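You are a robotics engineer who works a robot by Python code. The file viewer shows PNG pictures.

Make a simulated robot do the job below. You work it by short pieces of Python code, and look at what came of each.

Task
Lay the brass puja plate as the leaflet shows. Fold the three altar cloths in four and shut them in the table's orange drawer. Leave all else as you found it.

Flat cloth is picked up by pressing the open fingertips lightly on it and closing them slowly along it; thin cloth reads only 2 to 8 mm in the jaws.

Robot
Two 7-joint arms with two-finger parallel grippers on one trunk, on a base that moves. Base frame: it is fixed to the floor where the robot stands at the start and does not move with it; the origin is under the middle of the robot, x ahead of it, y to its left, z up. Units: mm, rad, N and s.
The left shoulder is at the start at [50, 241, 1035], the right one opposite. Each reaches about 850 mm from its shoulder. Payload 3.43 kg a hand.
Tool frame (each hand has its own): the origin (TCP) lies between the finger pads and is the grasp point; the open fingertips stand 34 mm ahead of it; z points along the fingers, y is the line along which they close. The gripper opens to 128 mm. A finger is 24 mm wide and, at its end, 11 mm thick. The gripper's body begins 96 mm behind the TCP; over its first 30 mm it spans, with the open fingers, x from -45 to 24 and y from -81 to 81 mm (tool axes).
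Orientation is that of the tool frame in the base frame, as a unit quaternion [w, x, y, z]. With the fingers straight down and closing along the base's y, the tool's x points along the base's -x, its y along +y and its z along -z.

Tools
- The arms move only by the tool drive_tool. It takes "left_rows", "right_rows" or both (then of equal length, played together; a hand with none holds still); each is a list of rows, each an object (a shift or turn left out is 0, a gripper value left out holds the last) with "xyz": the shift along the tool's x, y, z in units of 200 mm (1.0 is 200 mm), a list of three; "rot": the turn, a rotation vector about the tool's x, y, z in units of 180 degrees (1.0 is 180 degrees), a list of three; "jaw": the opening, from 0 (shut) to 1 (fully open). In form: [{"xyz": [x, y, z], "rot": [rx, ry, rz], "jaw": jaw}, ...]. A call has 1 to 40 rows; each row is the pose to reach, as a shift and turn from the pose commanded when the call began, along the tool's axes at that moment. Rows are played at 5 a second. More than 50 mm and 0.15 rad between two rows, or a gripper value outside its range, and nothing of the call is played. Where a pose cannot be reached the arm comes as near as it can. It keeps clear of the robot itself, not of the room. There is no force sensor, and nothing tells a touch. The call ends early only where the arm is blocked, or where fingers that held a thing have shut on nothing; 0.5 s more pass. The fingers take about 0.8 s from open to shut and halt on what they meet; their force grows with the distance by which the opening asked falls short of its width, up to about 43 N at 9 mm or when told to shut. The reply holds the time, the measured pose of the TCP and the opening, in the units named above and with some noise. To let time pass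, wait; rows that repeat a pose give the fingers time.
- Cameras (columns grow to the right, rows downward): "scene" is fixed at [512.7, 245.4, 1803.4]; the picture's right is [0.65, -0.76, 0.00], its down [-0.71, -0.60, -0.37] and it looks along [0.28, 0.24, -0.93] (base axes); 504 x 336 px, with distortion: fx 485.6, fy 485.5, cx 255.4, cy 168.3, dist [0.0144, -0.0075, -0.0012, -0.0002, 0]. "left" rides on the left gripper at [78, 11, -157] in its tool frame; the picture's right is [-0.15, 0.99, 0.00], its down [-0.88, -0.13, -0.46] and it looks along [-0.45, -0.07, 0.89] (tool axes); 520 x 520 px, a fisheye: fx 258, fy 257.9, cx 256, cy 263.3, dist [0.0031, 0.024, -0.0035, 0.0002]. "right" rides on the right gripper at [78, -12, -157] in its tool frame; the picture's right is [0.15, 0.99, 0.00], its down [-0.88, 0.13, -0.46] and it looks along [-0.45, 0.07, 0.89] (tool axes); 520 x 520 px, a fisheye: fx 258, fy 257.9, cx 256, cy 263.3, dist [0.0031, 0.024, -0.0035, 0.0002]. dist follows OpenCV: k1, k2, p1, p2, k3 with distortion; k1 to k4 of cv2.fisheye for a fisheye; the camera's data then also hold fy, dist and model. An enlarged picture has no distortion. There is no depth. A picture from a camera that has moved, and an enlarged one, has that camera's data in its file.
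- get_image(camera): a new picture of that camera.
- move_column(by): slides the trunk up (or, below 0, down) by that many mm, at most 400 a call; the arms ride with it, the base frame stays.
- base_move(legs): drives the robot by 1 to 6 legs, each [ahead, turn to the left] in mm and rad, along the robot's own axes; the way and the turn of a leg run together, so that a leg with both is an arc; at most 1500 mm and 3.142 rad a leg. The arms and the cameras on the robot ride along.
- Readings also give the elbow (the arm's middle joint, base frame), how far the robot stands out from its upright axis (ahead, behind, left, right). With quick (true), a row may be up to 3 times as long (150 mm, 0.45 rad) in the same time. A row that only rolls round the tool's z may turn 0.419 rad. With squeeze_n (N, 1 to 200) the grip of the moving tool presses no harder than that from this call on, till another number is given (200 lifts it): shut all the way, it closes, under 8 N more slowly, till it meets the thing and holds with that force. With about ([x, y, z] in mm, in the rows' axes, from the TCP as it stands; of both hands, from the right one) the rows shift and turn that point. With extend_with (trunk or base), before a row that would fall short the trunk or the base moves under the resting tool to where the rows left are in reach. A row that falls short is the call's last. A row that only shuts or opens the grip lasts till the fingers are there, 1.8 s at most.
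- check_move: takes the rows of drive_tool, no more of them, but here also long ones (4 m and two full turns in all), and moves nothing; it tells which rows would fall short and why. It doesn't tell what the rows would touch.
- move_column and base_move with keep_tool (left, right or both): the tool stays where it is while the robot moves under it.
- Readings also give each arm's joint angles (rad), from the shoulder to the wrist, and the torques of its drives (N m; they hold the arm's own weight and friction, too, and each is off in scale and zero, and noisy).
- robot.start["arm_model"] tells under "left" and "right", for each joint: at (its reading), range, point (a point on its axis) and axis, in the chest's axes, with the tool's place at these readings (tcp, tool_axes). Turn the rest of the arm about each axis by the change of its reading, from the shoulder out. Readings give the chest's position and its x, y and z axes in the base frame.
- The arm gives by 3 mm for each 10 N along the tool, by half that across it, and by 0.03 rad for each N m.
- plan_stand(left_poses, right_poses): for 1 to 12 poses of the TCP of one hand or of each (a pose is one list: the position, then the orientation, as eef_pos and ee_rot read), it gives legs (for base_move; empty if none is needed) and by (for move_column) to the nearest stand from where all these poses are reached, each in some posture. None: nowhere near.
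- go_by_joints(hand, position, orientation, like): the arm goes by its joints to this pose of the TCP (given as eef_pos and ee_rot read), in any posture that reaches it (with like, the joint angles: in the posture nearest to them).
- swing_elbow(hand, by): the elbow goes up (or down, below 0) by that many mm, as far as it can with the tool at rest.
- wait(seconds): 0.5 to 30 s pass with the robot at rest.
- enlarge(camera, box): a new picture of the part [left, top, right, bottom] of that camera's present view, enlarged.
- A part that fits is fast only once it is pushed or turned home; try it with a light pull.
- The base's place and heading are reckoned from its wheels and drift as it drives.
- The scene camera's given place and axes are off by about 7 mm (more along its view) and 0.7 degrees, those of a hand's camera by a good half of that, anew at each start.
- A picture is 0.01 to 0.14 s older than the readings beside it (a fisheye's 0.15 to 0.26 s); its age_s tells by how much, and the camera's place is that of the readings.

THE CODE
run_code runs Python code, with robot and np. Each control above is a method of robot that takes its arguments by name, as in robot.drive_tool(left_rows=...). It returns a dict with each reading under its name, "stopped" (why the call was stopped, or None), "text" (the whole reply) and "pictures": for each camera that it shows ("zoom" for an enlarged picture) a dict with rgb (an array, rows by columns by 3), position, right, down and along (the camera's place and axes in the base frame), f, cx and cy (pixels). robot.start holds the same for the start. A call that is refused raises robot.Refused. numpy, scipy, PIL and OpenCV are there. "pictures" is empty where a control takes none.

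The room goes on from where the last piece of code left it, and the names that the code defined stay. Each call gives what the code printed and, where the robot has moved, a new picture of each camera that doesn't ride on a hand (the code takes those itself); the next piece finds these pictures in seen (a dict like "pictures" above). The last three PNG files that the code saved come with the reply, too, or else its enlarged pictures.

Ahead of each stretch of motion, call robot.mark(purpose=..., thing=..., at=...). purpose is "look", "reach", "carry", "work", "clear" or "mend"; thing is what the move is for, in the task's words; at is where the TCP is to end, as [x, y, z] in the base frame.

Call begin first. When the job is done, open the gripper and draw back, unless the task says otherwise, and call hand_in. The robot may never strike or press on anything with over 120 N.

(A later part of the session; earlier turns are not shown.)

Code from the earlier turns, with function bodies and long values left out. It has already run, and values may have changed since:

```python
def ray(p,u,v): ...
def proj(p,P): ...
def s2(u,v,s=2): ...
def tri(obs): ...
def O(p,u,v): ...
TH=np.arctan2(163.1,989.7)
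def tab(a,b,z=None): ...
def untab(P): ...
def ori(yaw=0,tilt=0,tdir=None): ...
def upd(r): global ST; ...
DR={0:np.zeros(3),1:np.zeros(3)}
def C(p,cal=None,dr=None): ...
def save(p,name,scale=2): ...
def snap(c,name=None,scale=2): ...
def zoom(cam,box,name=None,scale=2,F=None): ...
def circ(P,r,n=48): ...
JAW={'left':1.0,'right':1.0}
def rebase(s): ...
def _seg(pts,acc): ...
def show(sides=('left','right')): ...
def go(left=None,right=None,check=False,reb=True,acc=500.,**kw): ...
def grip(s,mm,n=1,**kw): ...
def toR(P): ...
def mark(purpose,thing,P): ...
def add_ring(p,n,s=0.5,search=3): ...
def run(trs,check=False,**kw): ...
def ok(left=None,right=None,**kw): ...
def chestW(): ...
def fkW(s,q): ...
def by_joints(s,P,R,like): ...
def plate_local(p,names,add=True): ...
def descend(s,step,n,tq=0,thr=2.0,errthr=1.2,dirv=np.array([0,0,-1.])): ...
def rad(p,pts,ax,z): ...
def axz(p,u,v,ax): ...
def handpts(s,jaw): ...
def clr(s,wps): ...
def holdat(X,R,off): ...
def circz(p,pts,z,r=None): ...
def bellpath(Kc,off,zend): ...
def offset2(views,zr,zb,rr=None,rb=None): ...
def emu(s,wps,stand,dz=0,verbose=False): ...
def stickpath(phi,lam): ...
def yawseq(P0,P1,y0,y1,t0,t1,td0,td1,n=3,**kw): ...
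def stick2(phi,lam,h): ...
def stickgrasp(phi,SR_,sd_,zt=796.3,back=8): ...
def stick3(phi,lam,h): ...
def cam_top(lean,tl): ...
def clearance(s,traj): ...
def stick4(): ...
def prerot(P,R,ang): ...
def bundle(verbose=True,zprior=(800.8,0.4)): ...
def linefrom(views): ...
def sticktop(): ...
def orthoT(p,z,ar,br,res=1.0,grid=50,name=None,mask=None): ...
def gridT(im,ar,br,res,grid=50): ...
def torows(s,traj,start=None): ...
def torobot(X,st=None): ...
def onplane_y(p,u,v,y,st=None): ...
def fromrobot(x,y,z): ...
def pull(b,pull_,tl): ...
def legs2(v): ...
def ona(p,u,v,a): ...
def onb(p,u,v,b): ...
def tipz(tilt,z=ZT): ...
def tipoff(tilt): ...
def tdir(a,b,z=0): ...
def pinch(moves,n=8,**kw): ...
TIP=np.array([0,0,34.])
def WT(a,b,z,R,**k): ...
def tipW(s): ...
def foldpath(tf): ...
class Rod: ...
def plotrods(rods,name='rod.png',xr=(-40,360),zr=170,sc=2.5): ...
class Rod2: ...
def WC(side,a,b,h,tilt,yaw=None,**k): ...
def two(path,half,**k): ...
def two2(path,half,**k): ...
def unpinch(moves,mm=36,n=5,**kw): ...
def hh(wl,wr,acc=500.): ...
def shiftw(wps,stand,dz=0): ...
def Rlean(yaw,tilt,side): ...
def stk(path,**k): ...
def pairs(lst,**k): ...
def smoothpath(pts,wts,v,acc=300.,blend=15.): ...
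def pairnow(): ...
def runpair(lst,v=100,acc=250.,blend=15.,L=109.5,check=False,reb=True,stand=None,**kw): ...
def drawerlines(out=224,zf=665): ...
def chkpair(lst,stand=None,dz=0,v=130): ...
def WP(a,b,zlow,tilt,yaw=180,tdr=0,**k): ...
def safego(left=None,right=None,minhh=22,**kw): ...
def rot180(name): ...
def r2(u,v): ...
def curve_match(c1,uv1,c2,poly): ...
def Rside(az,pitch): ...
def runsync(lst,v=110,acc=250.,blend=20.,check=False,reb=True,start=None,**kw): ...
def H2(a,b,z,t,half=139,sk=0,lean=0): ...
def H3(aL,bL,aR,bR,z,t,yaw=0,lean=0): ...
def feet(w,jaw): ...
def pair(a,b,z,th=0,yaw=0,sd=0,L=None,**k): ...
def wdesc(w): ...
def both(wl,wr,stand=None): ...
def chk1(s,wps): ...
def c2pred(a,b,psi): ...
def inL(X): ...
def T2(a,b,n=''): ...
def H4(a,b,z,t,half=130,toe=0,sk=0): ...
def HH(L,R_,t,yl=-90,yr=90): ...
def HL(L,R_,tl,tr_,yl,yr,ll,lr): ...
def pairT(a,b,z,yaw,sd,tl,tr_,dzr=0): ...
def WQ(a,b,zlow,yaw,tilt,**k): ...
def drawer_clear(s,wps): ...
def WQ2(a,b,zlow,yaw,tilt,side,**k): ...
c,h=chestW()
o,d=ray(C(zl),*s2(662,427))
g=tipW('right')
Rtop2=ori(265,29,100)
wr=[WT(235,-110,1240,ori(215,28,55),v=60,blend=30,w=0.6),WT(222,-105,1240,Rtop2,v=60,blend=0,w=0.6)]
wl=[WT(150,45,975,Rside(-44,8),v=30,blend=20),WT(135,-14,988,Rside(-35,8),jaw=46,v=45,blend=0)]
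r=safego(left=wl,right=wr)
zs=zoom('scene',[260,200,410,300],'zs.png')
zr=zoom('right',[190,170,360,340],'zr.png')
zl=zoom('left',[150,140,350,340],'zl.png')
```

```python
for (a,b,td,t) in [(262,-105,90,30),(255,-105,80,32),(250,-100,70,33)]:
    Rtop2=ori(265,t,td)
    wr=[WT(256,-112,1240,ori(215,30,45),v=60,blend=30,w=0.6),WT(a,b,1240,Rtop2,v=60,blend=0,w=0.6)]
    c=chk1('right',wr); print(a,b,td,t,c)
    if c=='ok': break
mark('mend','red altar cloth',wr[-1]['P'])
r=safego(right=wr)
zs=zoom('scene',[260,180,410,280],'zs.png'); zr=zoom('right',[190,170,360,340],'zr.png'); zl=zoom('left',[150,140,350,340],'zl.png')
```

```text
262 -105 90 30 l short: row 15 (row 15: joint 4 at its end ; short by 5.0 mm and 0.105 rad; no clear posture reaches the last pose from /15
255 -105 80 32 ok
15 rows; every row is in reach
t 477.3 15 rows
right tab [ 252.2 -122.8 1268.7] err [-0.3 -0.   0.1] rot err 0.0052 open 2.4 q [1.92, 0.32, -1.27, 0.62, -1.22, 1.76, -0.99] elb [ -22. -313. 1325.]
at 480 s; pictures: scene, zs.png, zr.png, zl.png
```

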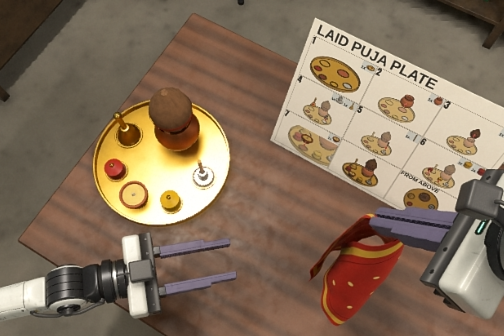

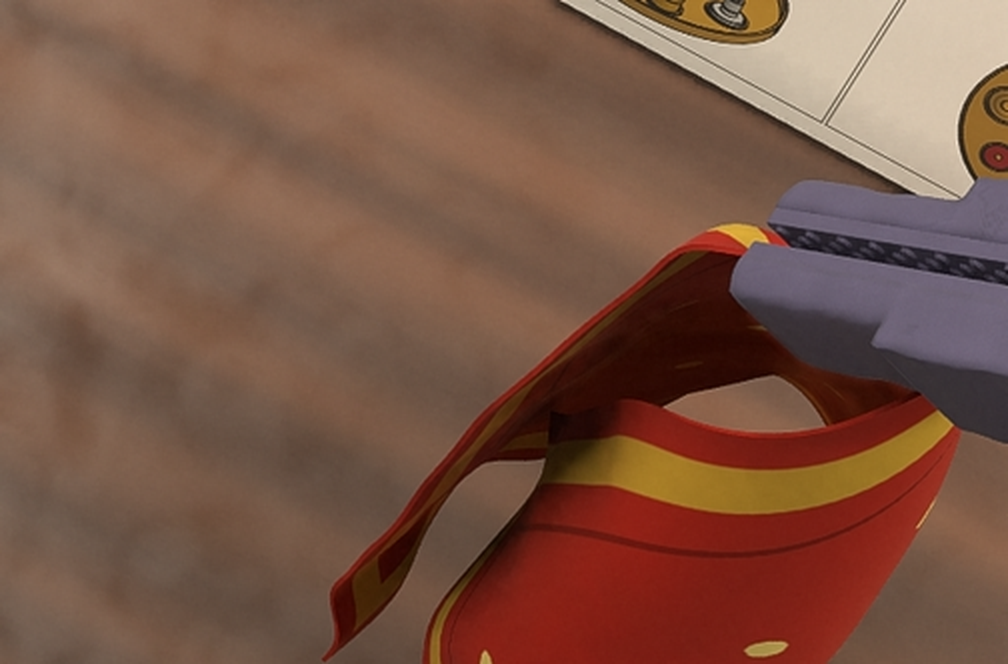

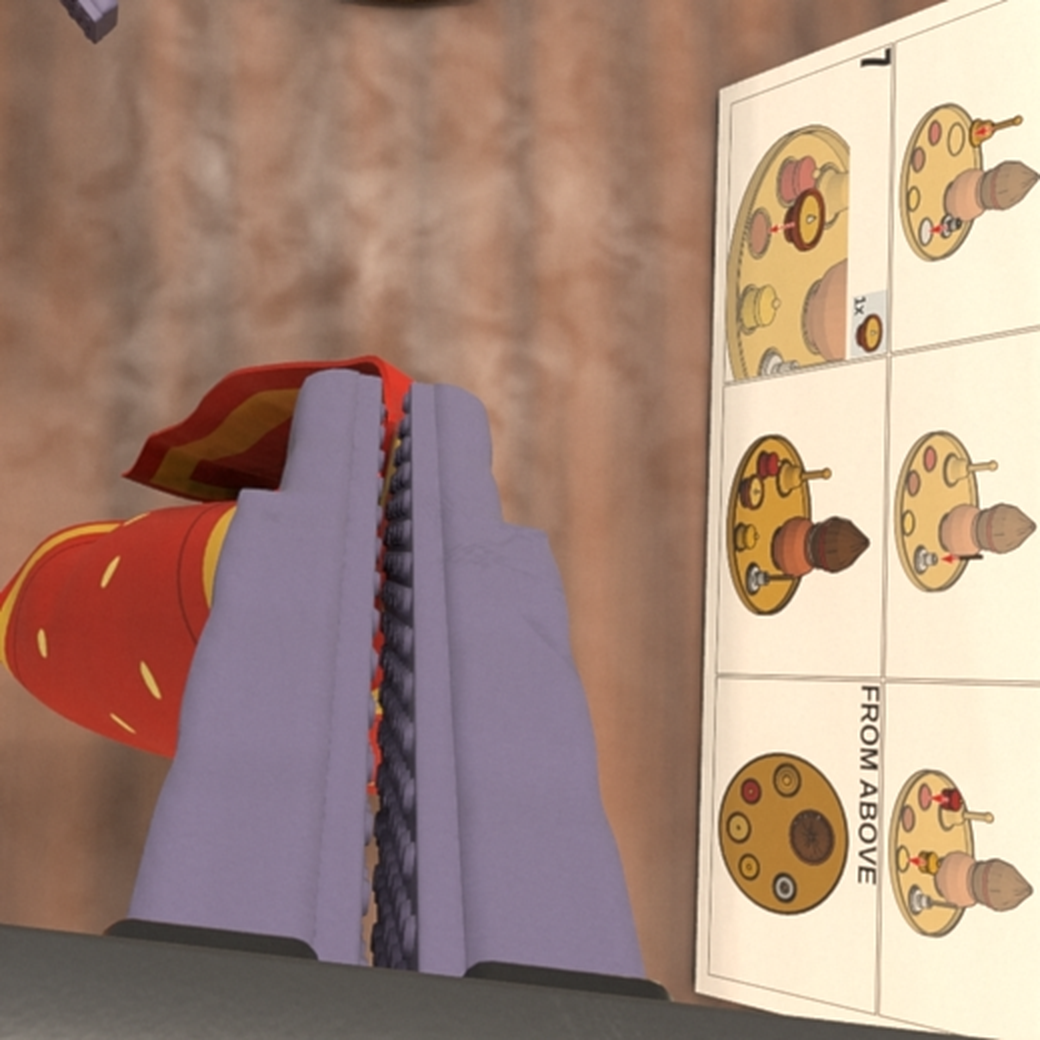

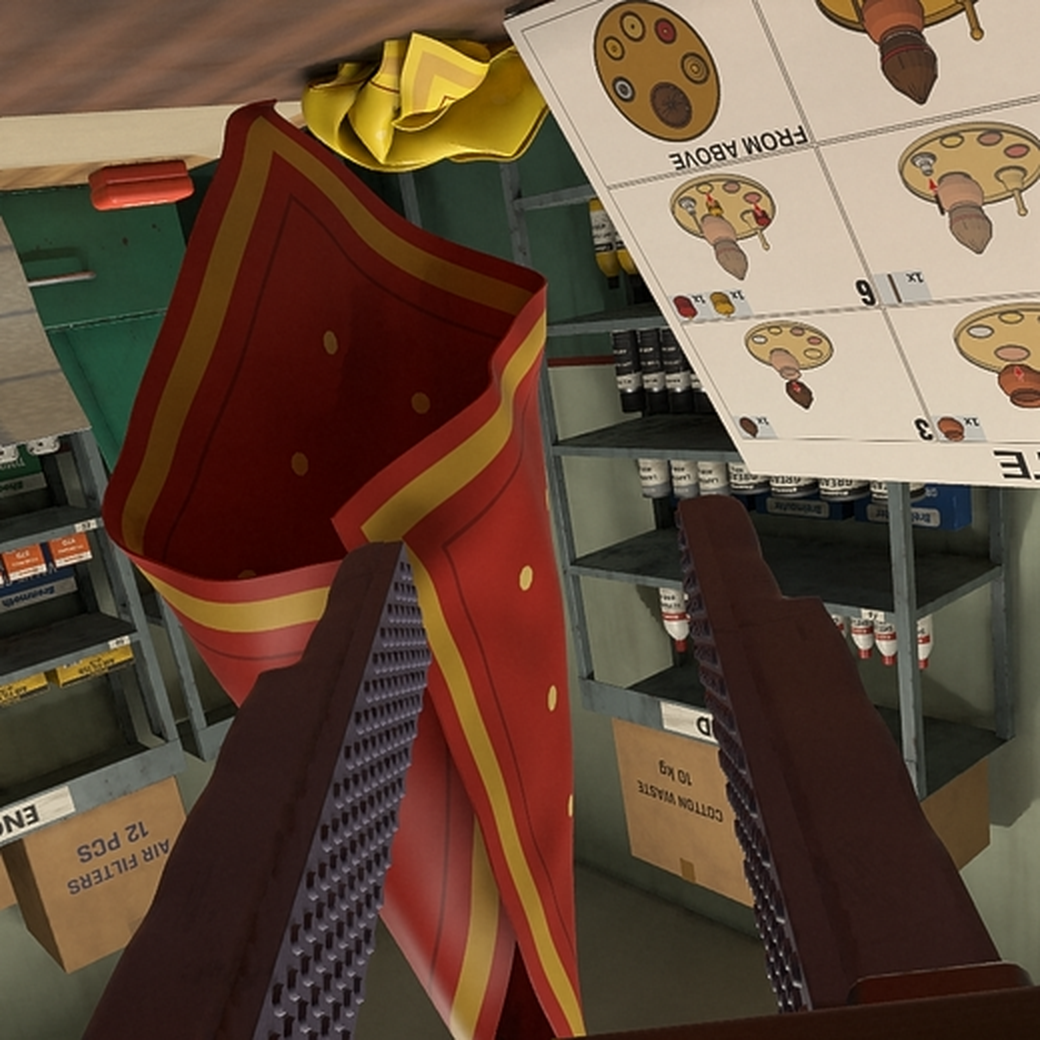

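```python
X,e=tri([O(zl,332,518),O(zr,122,477)]); print('C4 L+R',untab(X).round(1),e)
X2,e=tri([O(zl,332,518),O(zs,323,661)]); print('C4 L+S',untab(X2).round(1),e)
Xr,e=tri([O(zl,444,547),O(zs,383,580)]); print('red corner',untab(Xr).round(1),e)
Sl=[(323,661),(370,620),(410,570),(435,520),(460,480),(490,462),(545,460)]
for p in [(370,478),(420,440),(480,392)]: print('low',curve_match(zl,p,zs,Sl))
Su=[(323,661),(335,630),(330,585),(380,535),(440,465),(490,405),(570,340),(640,280)]
for p in [(348,552),(420,660),(470,790),(510,920)]: print('up',curve_match(zl,p,zs,Su))
print(np.linalg.norm(untab(X)-tipW('right')),tipW('right'))
```

```text
C4 L+R [205.1 -79.  978.3] [1.5, 1.5]
C4 L+S [200.4 -60.7 975.9] [5.8, 5.8]
red corner [227.5 -61.3 991.6] [0.5, 0.5]
low (array([206.8, -58.3, 966.7]), 0.6, array([323., 661.]))
low (array([227.3, -64.1, 961. ]), 0.0, array([378., 610.]))
low (array([251.8, -66.2, 952.3]), 0.0, array([426., 539.]))
up (array([200.4, -59.7, 985.2]), 4.0, array([323., 661.]))
up (array([ 208. ,  -54.7, 1018.1]), 0.1, array([334., 619.]))
up (array([ 214.6,  -52.3, 1060.3]), 0.1, array([357., 558.]))
up (array([ 222.4,  -56.2, 1109.5]), 0.1, array([415., 494.]))
267.6600856705496 [ 255.46810063 -104.95865966 1239.9167486 ]
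at 480 s; pictures: none, as the robot has not moved
```

```python
zs=zoom('scene',[285,215,405,295],'zs.png'); zr=zoom('right',[170,200,290,320],'zr.png'); zl=zoom('left',[170,190,290,310],'zl.png')
```

```text
at 480 s; pictures: zs.png, zr.png, zl.png
```

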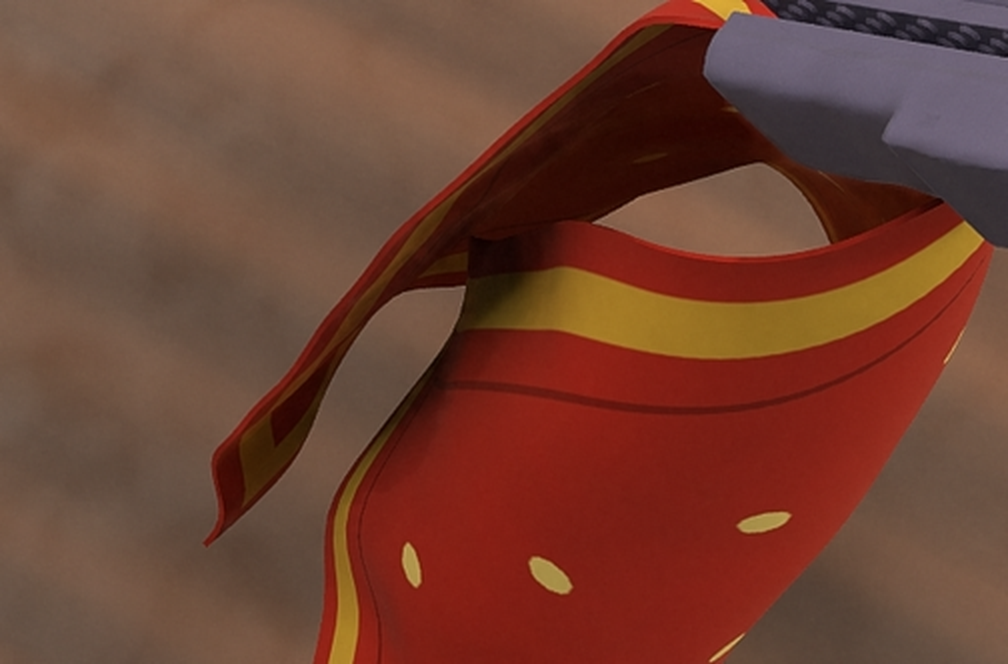

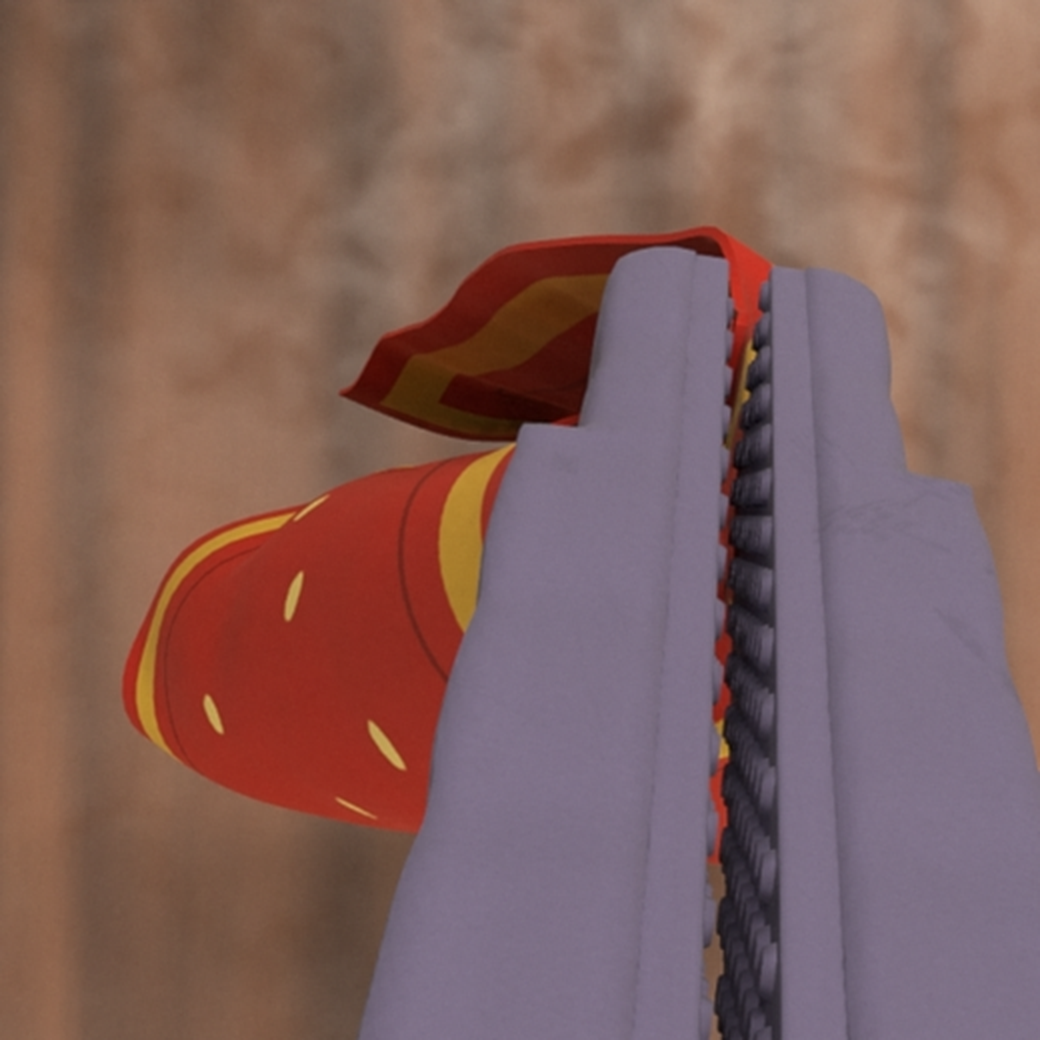

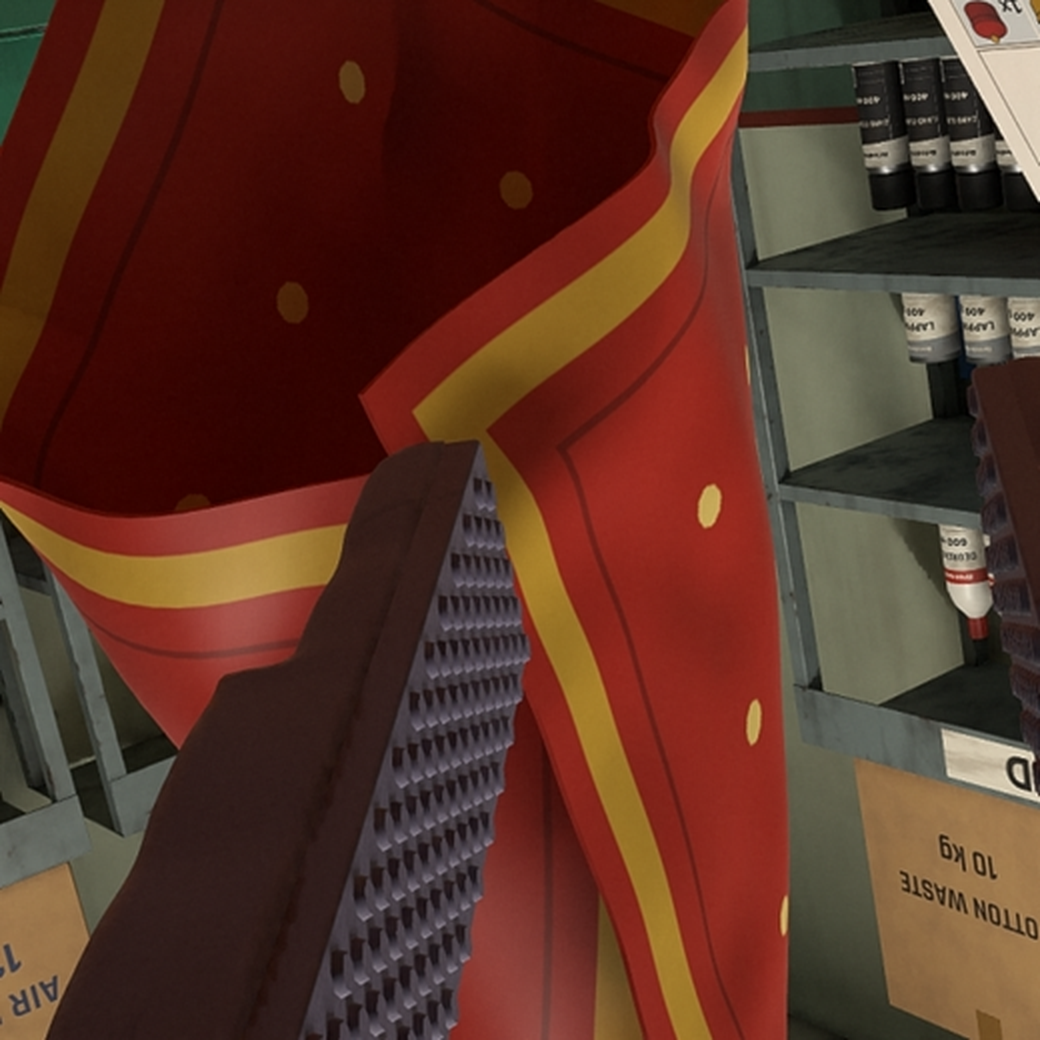

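```python
import inspect
pl=snap('left','L.png'); pr=snap('right','R.png'); ps=snap('scene','S.png'); show(); print(chestW(), JAW)
```

```text
left tab [143.5  85.  973. ] err [-0.5  0.1  0.2] rot err 0.0026 open 46.3 q [0.32, 0.82, -0.76, 1.99, -2.2, 0.18, 3.0] elb [-220.  464. 1010.]
right tab [ 252.2 -122.8 1268.7] err [-0.3 -0.   0.1] rot err 0.0052 open 2.4 q [1.92, 0.32, -1.27, 0.62, -1.22, 1.76, -0.99] elb [ -22. -313. 1325.]
(array([  97.30375445,  233.5586668 , 1217.1       ]), np.float64(0.17095211077826047)) {'left': np.float64(0.359375), 'right': np.float64(0.0)}
at 480 s; pictures: L.png, R.png, S.png
```

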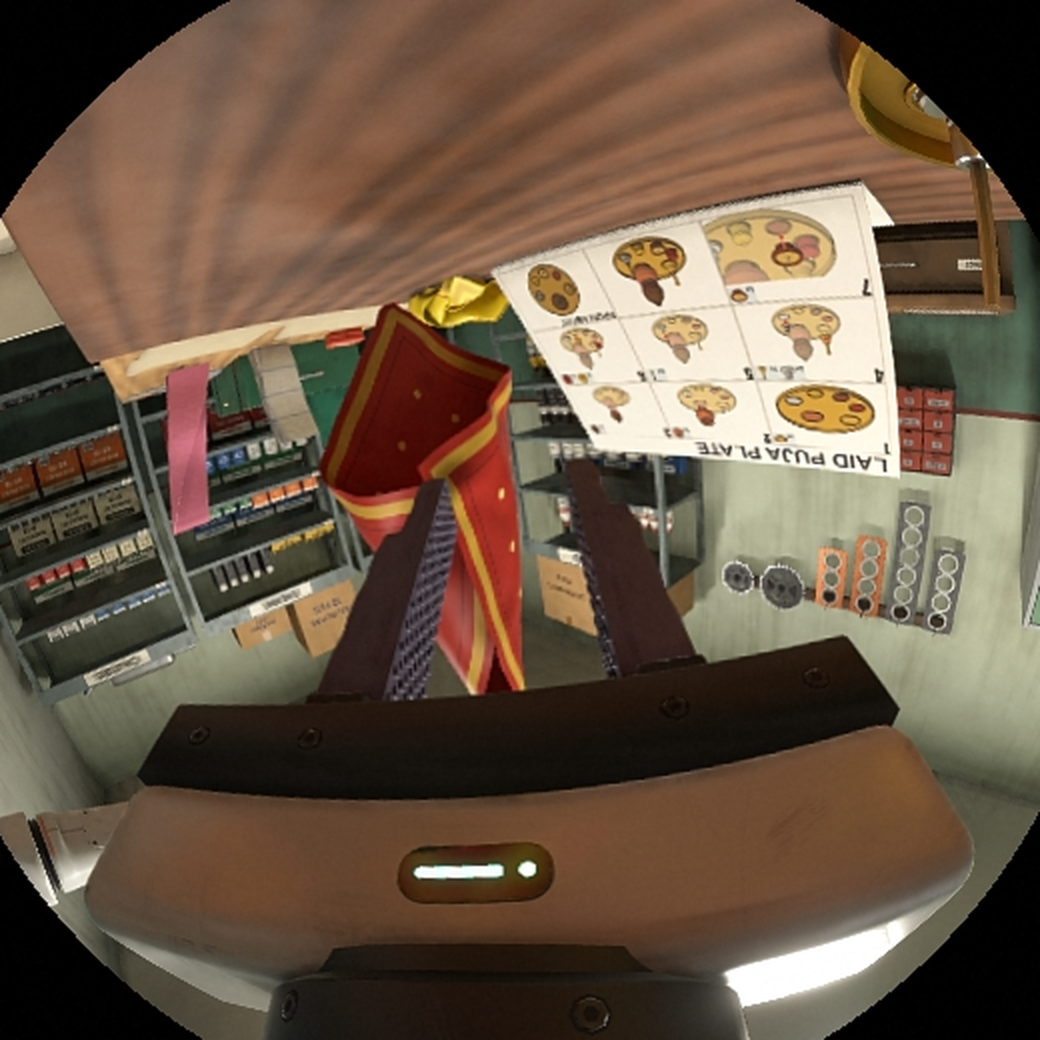

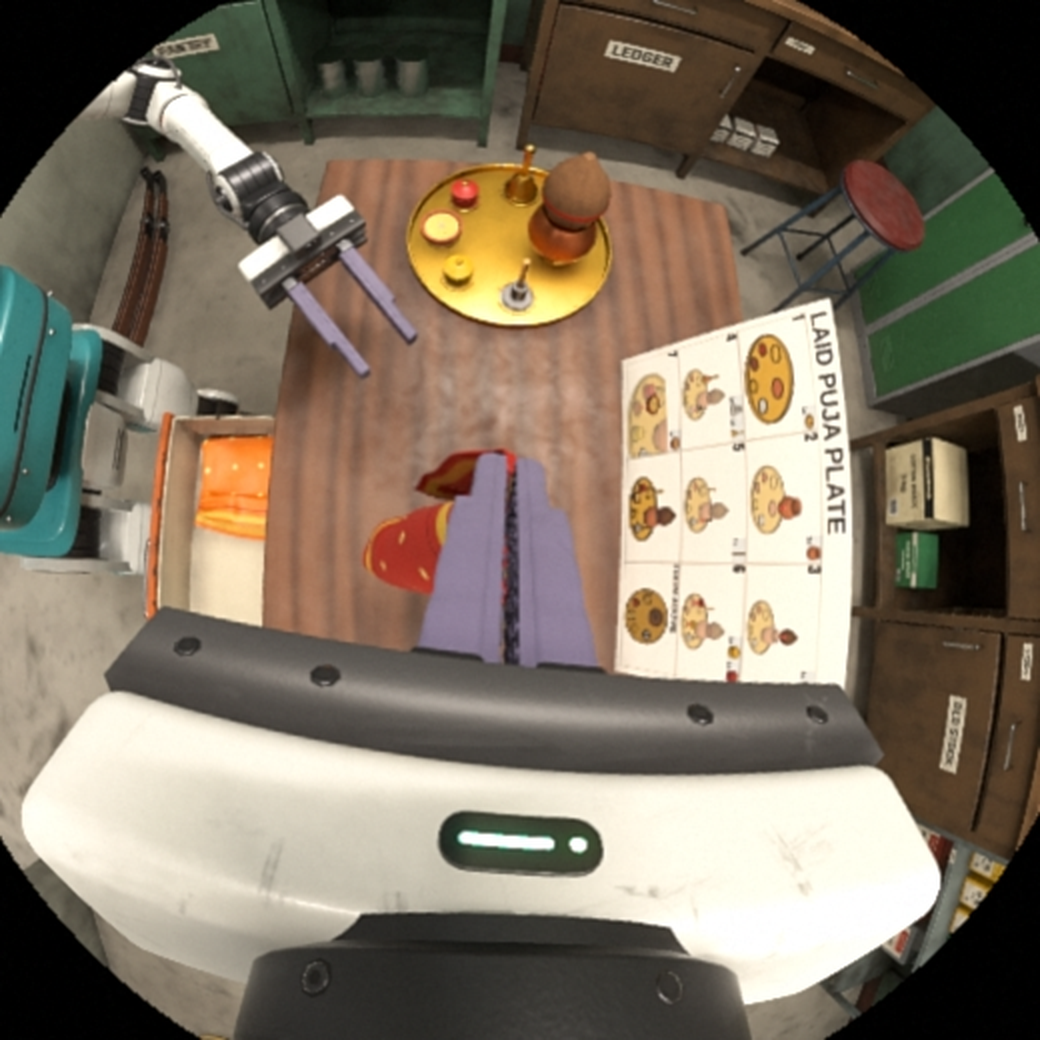

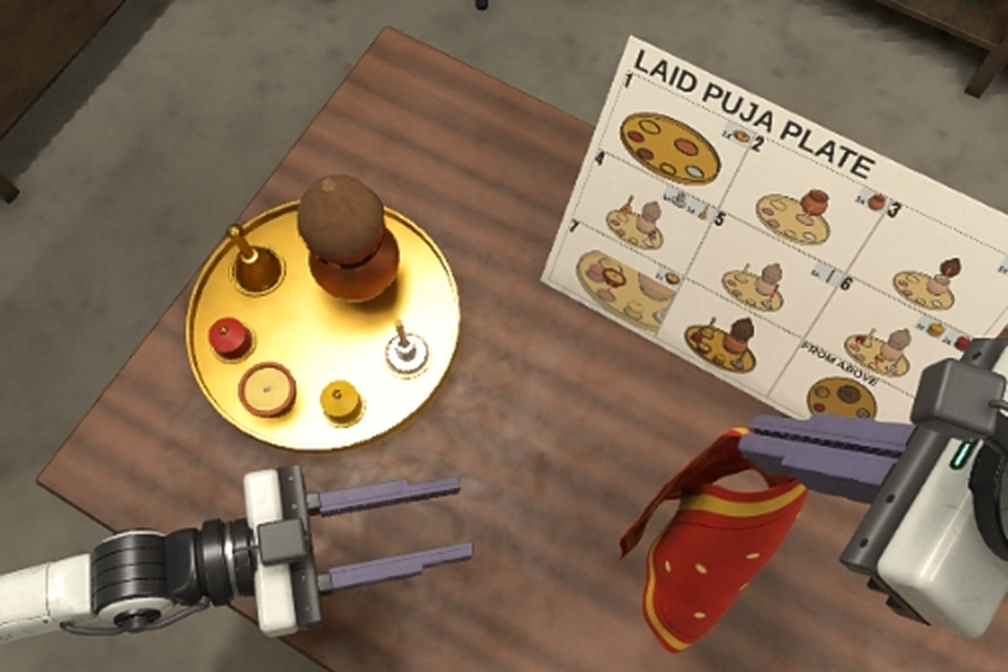

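```python
save(zl,'zl.png',2); save(zr,'zr.png',2); save(zs,'zs.png',2)
print(tri([O(zl,359,395),O(zr,342,393)]), untab(tri([O(zl,359,395),O(zr,342,393)])[0]))
print(untab(tri([O(zl,359,395),O(zr,342,393),O(zs,205,545)])[0]))
```

```text
(array([667.27682529, 241.88759701, 977.35767006]), [1.0, 1.0]) [204.36273796 -75.85212704 977.35767006]
[203.4691346  -68.52852702 975.23006206]
at 480 s; pictures: zl.png, zr.png, zs.png
```

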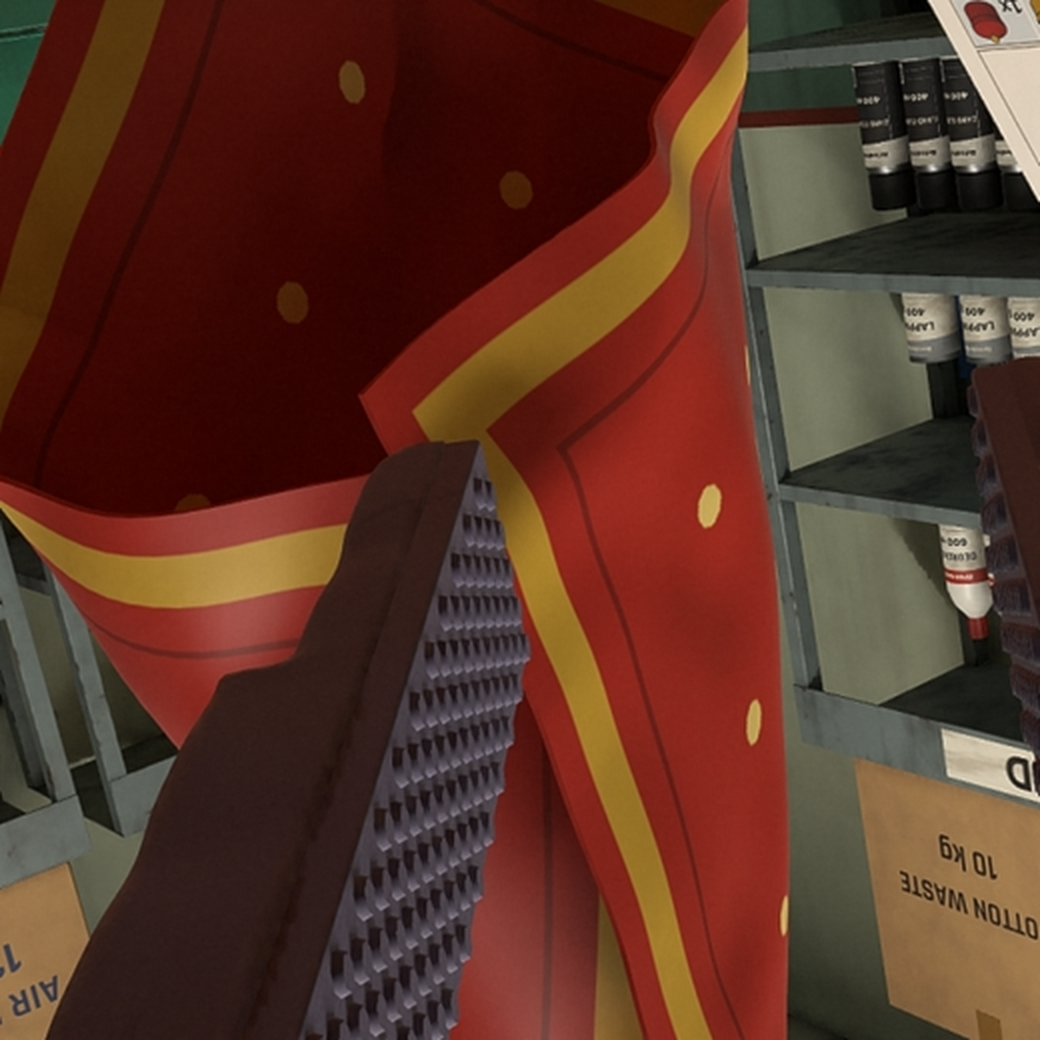

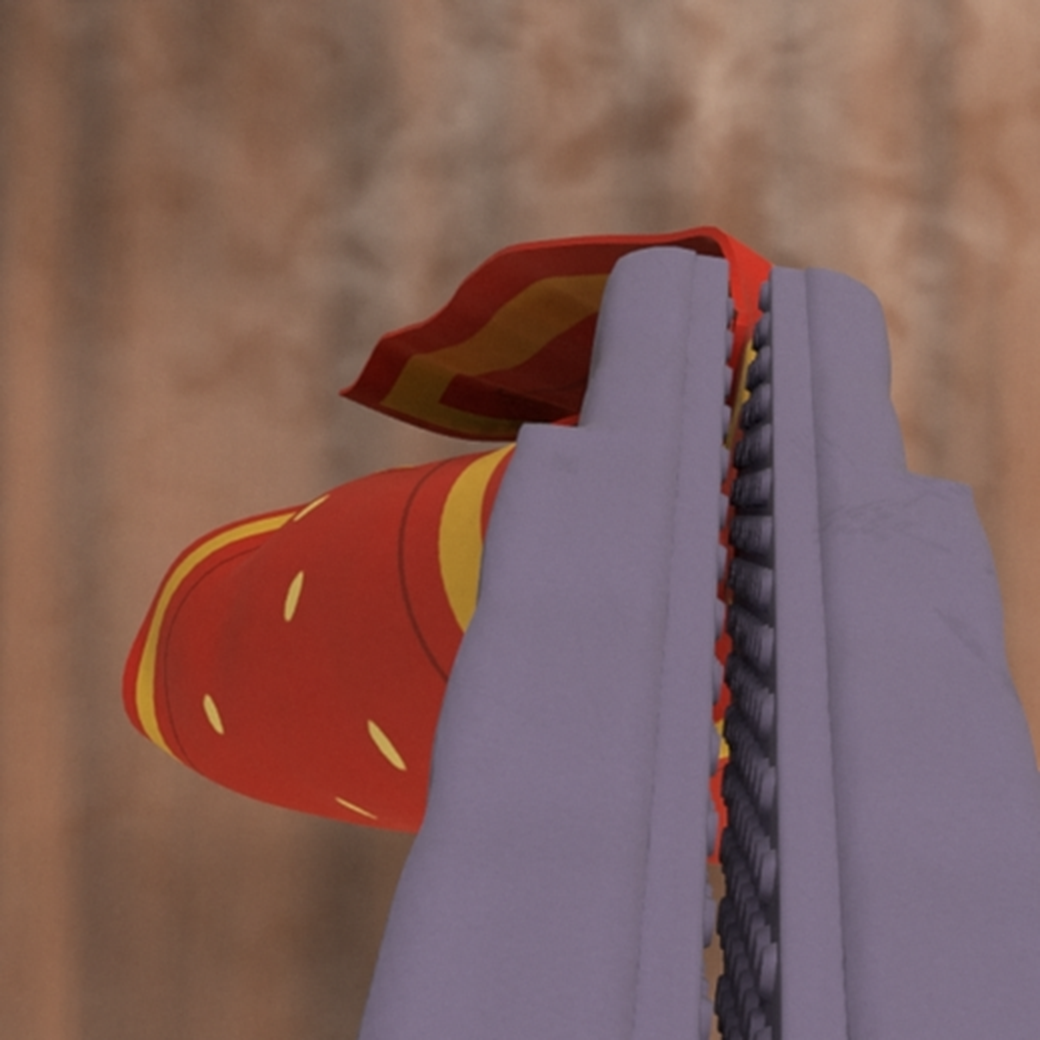

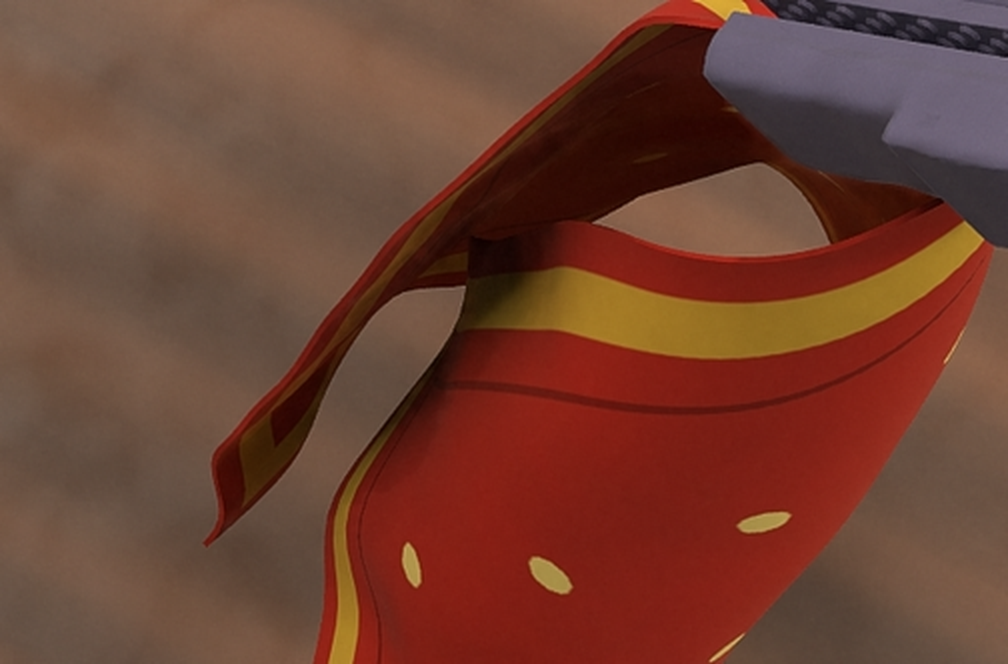

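```python
lowR=[(342,393),(380,412),(420,428),(470,438),(515,440)]
upR=[(342,393),(360,378),(382,337),(440,312),(465,275),(500,250),(600,238),(710,228)]
for uv in [(359,395),(400,358),(450,318),(530,262),(600,207)]: print('low',uv,curve_match(zl,uv,zr,lowR))
for uv in [(385,450),(530,715),(570,820),(600,890),(640,1040)]: print('up',uv,curve_match(zl,uv,zr,upR))
print('stripe outer',untab(tri([O(zl,413,411),O(zr,380,405)])[0]))
print('stripe inner',tri([O(zl,487,430),O(zr,438,401)])[1],untab(tri([O(zl,487,430),O(zr,438,401)])[0]))
print('cam',untab(C(zl)['position']) if isinstance(C(zl),dict) else C(zl))
lowS=[(205,545),(250,505),(290,468),(320,400),(345,350),(375,310),(400,292),(465,285)]
upS=[(205,545),(215,520),(213,460),(250,410),(330,315),(400,238),(520,130),(670,0)]
for uv in [(359,395),(400,358),(450,318),(530,262),(600,207)]: print('lowS',uv,curve_match(zl,uv,zs,lowS))
for uv in [(385,450),(530,715),(570,820),(600,890),(640,1040)]: print('upS',uv,curve_match(zl,uv,zs,upS))
```

```text
low (359, 395) (array([204.4, -75.9, 977.4]), 1.0, array([342., 393.]))
low (400, 358) (array([213.3, -78.8, 974. ]), 0.0, array([380., 412.]))
low (450, 318) (array([225.7, -82.2, 970.6]), 0.0, array([437., 431.]))
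low (530, 262) (array([243.1, -82.8, 965.3]), 0.0, array([515., 440.]))
low (600, 207) (array([248.2, -78.2, 957.6]), 6.2, array([515., 440.]))
up (385, 450) (array([206.1, -76.6, 986.9]), 0.0, array([343., 392.]))
up (530, 715) (array([ 219.5,  -71.3, 1035.6]), 0.0, array([399., 330.]))
up (570, 820) (array([ 224.4,  -73.2, 1057.2]), 0.0, array([421., 320.]))
up (600, 890) (array([ 228.2,  -74.3, 1072.5]), 0.1, array([440., 312.]))
up (640, 1040) (array([ 231.7,  -76. , 1104.7]), 0.1, array([458., 286.]))
stripe outer [213.62861923 -78.53369511 982.67739183]
stripe inner [0.1, 0.1] [226.13591464 -78.12209288 989.09931664]
cam [ 41.85971836 219.34382657 913.02567831]
lowS (359, 395) (array([201.2, -62.7, 975.7]), 4.4, array([205., 545.]))
lowS (400, 358) (array([204.9, -61.3, 971. ]), 1.3, array([205., 545.]))
lowS (450, 318) (array([214.2, -63.2, 967.2]), 0.1, array([233., 520.]))
lowS (530, 262) (array([233.6, -68.1, 962.9]), 0.0, array([296., 454.]))
lowS (600, 207) (array([247.9, -67.2, 957.1]), 0.1, array([321., 398.]))
upS (385, 450) (array([201.2, -61.8, 984.1]), 2.7, array([205., 545.]))
upS (530, 715) (array([ 209.1,  -54.1, 1028.5]), 0.1, array([213., 468.]))
upS (570, 820) (array([ 212.7,  -54. , 1047.9]), 0.0, array([233., 433.]))
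upS (600, 890) (array([ 216. ,  -54.7, 1061.9]), 0.1, array([253., 406.]))
upS (640, 1040) (array([ 219.4,  -56.4, 1092.1]), 0.0, array([290., 362.]))
at 480 s; pictures: none, as the robot has not moved
```

```python
def dirv(az,p): 
    az=np.radians(az);p=np.radians(p); return np.array([np.cos(az)*np.cos(p),np.sin(az)*np.cos(p),-np.sin(p)])
G=np.array([226,-80,983.])
for az in(-10,-20,-28,-35):
  for p in (8,17):
    R=Rside(az,p); pre=G-dirv(az,p)*45
    wp=[WT(*pre,R,jaw=36,v=150,blend=0),WT(*G,R,v=60)]
    print(az,p,chk1('left',wp))
lobeR=[(515,445),(430,465),(350,482),(290,508),(230,525),(180,560),(145,610),(125,680),(140,730),(200,778),(300,812),(415,832)]
for uv in [(365,475),(250,497),(130,515),(60,503),(0,478)]: print(uv,curve_match(zl,uv,zr,lobeR))
```

```text
-10 8  short: row 4, 5, 6, 7, 8, 9, 10, 11 (row 4: the arm would meet the robot's body; short by 26.0 mm and 0.105 rad; anothe /11
-10 17  short: row 4, 5, 6, 7, 8, 9, 10, 11 (row 4: the arm would meet the robot's body; short by 28.0 mm and 0.122 rad; anothe /11
-20 8  short: row 4, 5, 6, 7, 8, 9, 10 (row 4: the arm would meet the robot's body; short by 25.0 mm and 0.087 rad; another po /10
-20 17  short: row 4, 5, 6, 7, 8, 9, 10 (row 4: the arm would meet the robot's body; short by 29.0 mm and 0.105 rad; another po /10
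-28 8  short: row 4, 5, 6, 7, 8, 9, 10 (row 4: the arm would meet the robot's body; short by 7.0 mm and 0.017 rad; another pos /10
-28 17  short: row 4, 5, 6, 7, 8, 9, 10 (row 4: the arm would meet the robot's body; short by 10.0 mm and 0.035 rad; another po /10
-35 8  short: row 6, 7, 8, 9, 10 (row 6: the arm would meet the robot's body; short by 11.0 mm and 0.017 rad; another posture  /10
-35 17  short: row 5, 6, 7, 8, 9, 10 (row 5: the arm would meet the robot's body; short by 9.0 mm and 0.017 rad; another postur /10
(365, 475) (array([212. , -95.8, 994.5]), 0.1, array([367., 478.]))
(250, 497) (array([ 224. , -168.2, 1009.6]), 0.0, array([410., 831.]))
(130, 515) (array([ 177.2, -111.7,  993.1]), 0.1, array([195., 550.]))
(60, 503) (array([ 169.7, -120.4,  989.8]), 0.1, array([158., 591.]))
(0, 478) (array([ 164.9, -131.5,  985.4]), 0.0, array([135., 645.]))
at 480 s; pictures: scene
```

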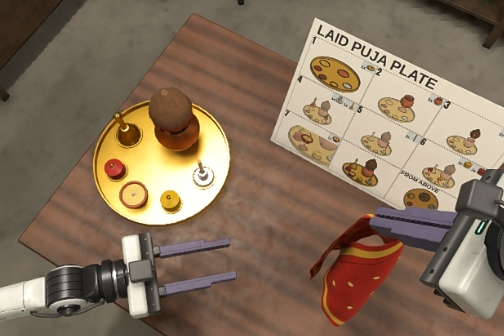

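```python
G=np.array([223,-83,978.])
for az in(-38,-42,-46):
  for p in (3,8):
    R=Rside(az,p); pre=G-dirv(az,p)*45
    wp=[WT(*pre,R,jaw=36,v=150,blend=0),WT(*G,R,v=60)]
    print(az,p,chk1('left',wp))
R=Rside(-25,4); pre=G-dirv(-25,4)*45
print(go(left=[WT(*pre,R,jaw=36,v=150,blend=0),WT(*G,R,v=60)],check=True)['text'][-500:])
```

```text
-38 3 ok
-38 8 ok
-42 3 ok
-42 8 ok
-46 3 ok
-46 8 ok
10 rows; left hand would fall short: row 4, 5, 6, 7, 8, 9, 10 (row 4: the arm would meet the robot's body; short by 17.0 mm and 0.052 rad; another posture of the arm reaches the last pose; with extend_with the robot looks for a place from which the rows are in reach)
left hand would fall short: row 4, 5, 6, 7, 8, 9, 10 (row 4: the arm would meet the robot's body; short by 17.0 mm and 0.052 rad; another posture of the arm reaches the last pose; with extend_with the robot looks for a place from which the rows are in reach)
at 480 s; pictures: scene
```

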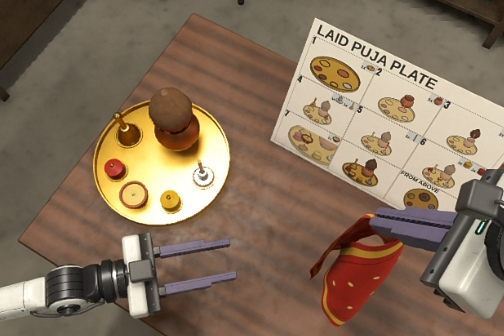

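```python
Rg=Rside(-38,3); pre=G-dirv(-38,3)*45
mark('reach','red altar cloth',holdat(tab(*G),Rg,TIP))
safego(left=[WT(*pre,Rg,jaw=36,v=150,blend=0)])
F=snap('left'); zl2=zoom('left',[190,170,330,310],'zl.png',F=F); F=snap('right'); zr2=zoom('right',[150,170,290,310],'zr.png',F=F)
uv=proj(C(ps),tab(*G))[0]; zs2=zoom('scene',[uv[0]-60,uv[1]-40,uv[0]+60,uv[1]+40],'zs.png')
```

```text
5 rows; every row is in reach
t 481.5 5 rows
left tab [160.9 -34.2 982.8] err [-0.1 -0.2 -0.7] rot err 0.0037 open 37.4 q [0.05, 0.01, -0.48, 1.9, -2.69, 0.45, 2.76] elb [-270.  244.  908.]
at 482 s; pictures: scene, zl.png, zr.png, zs.png
```

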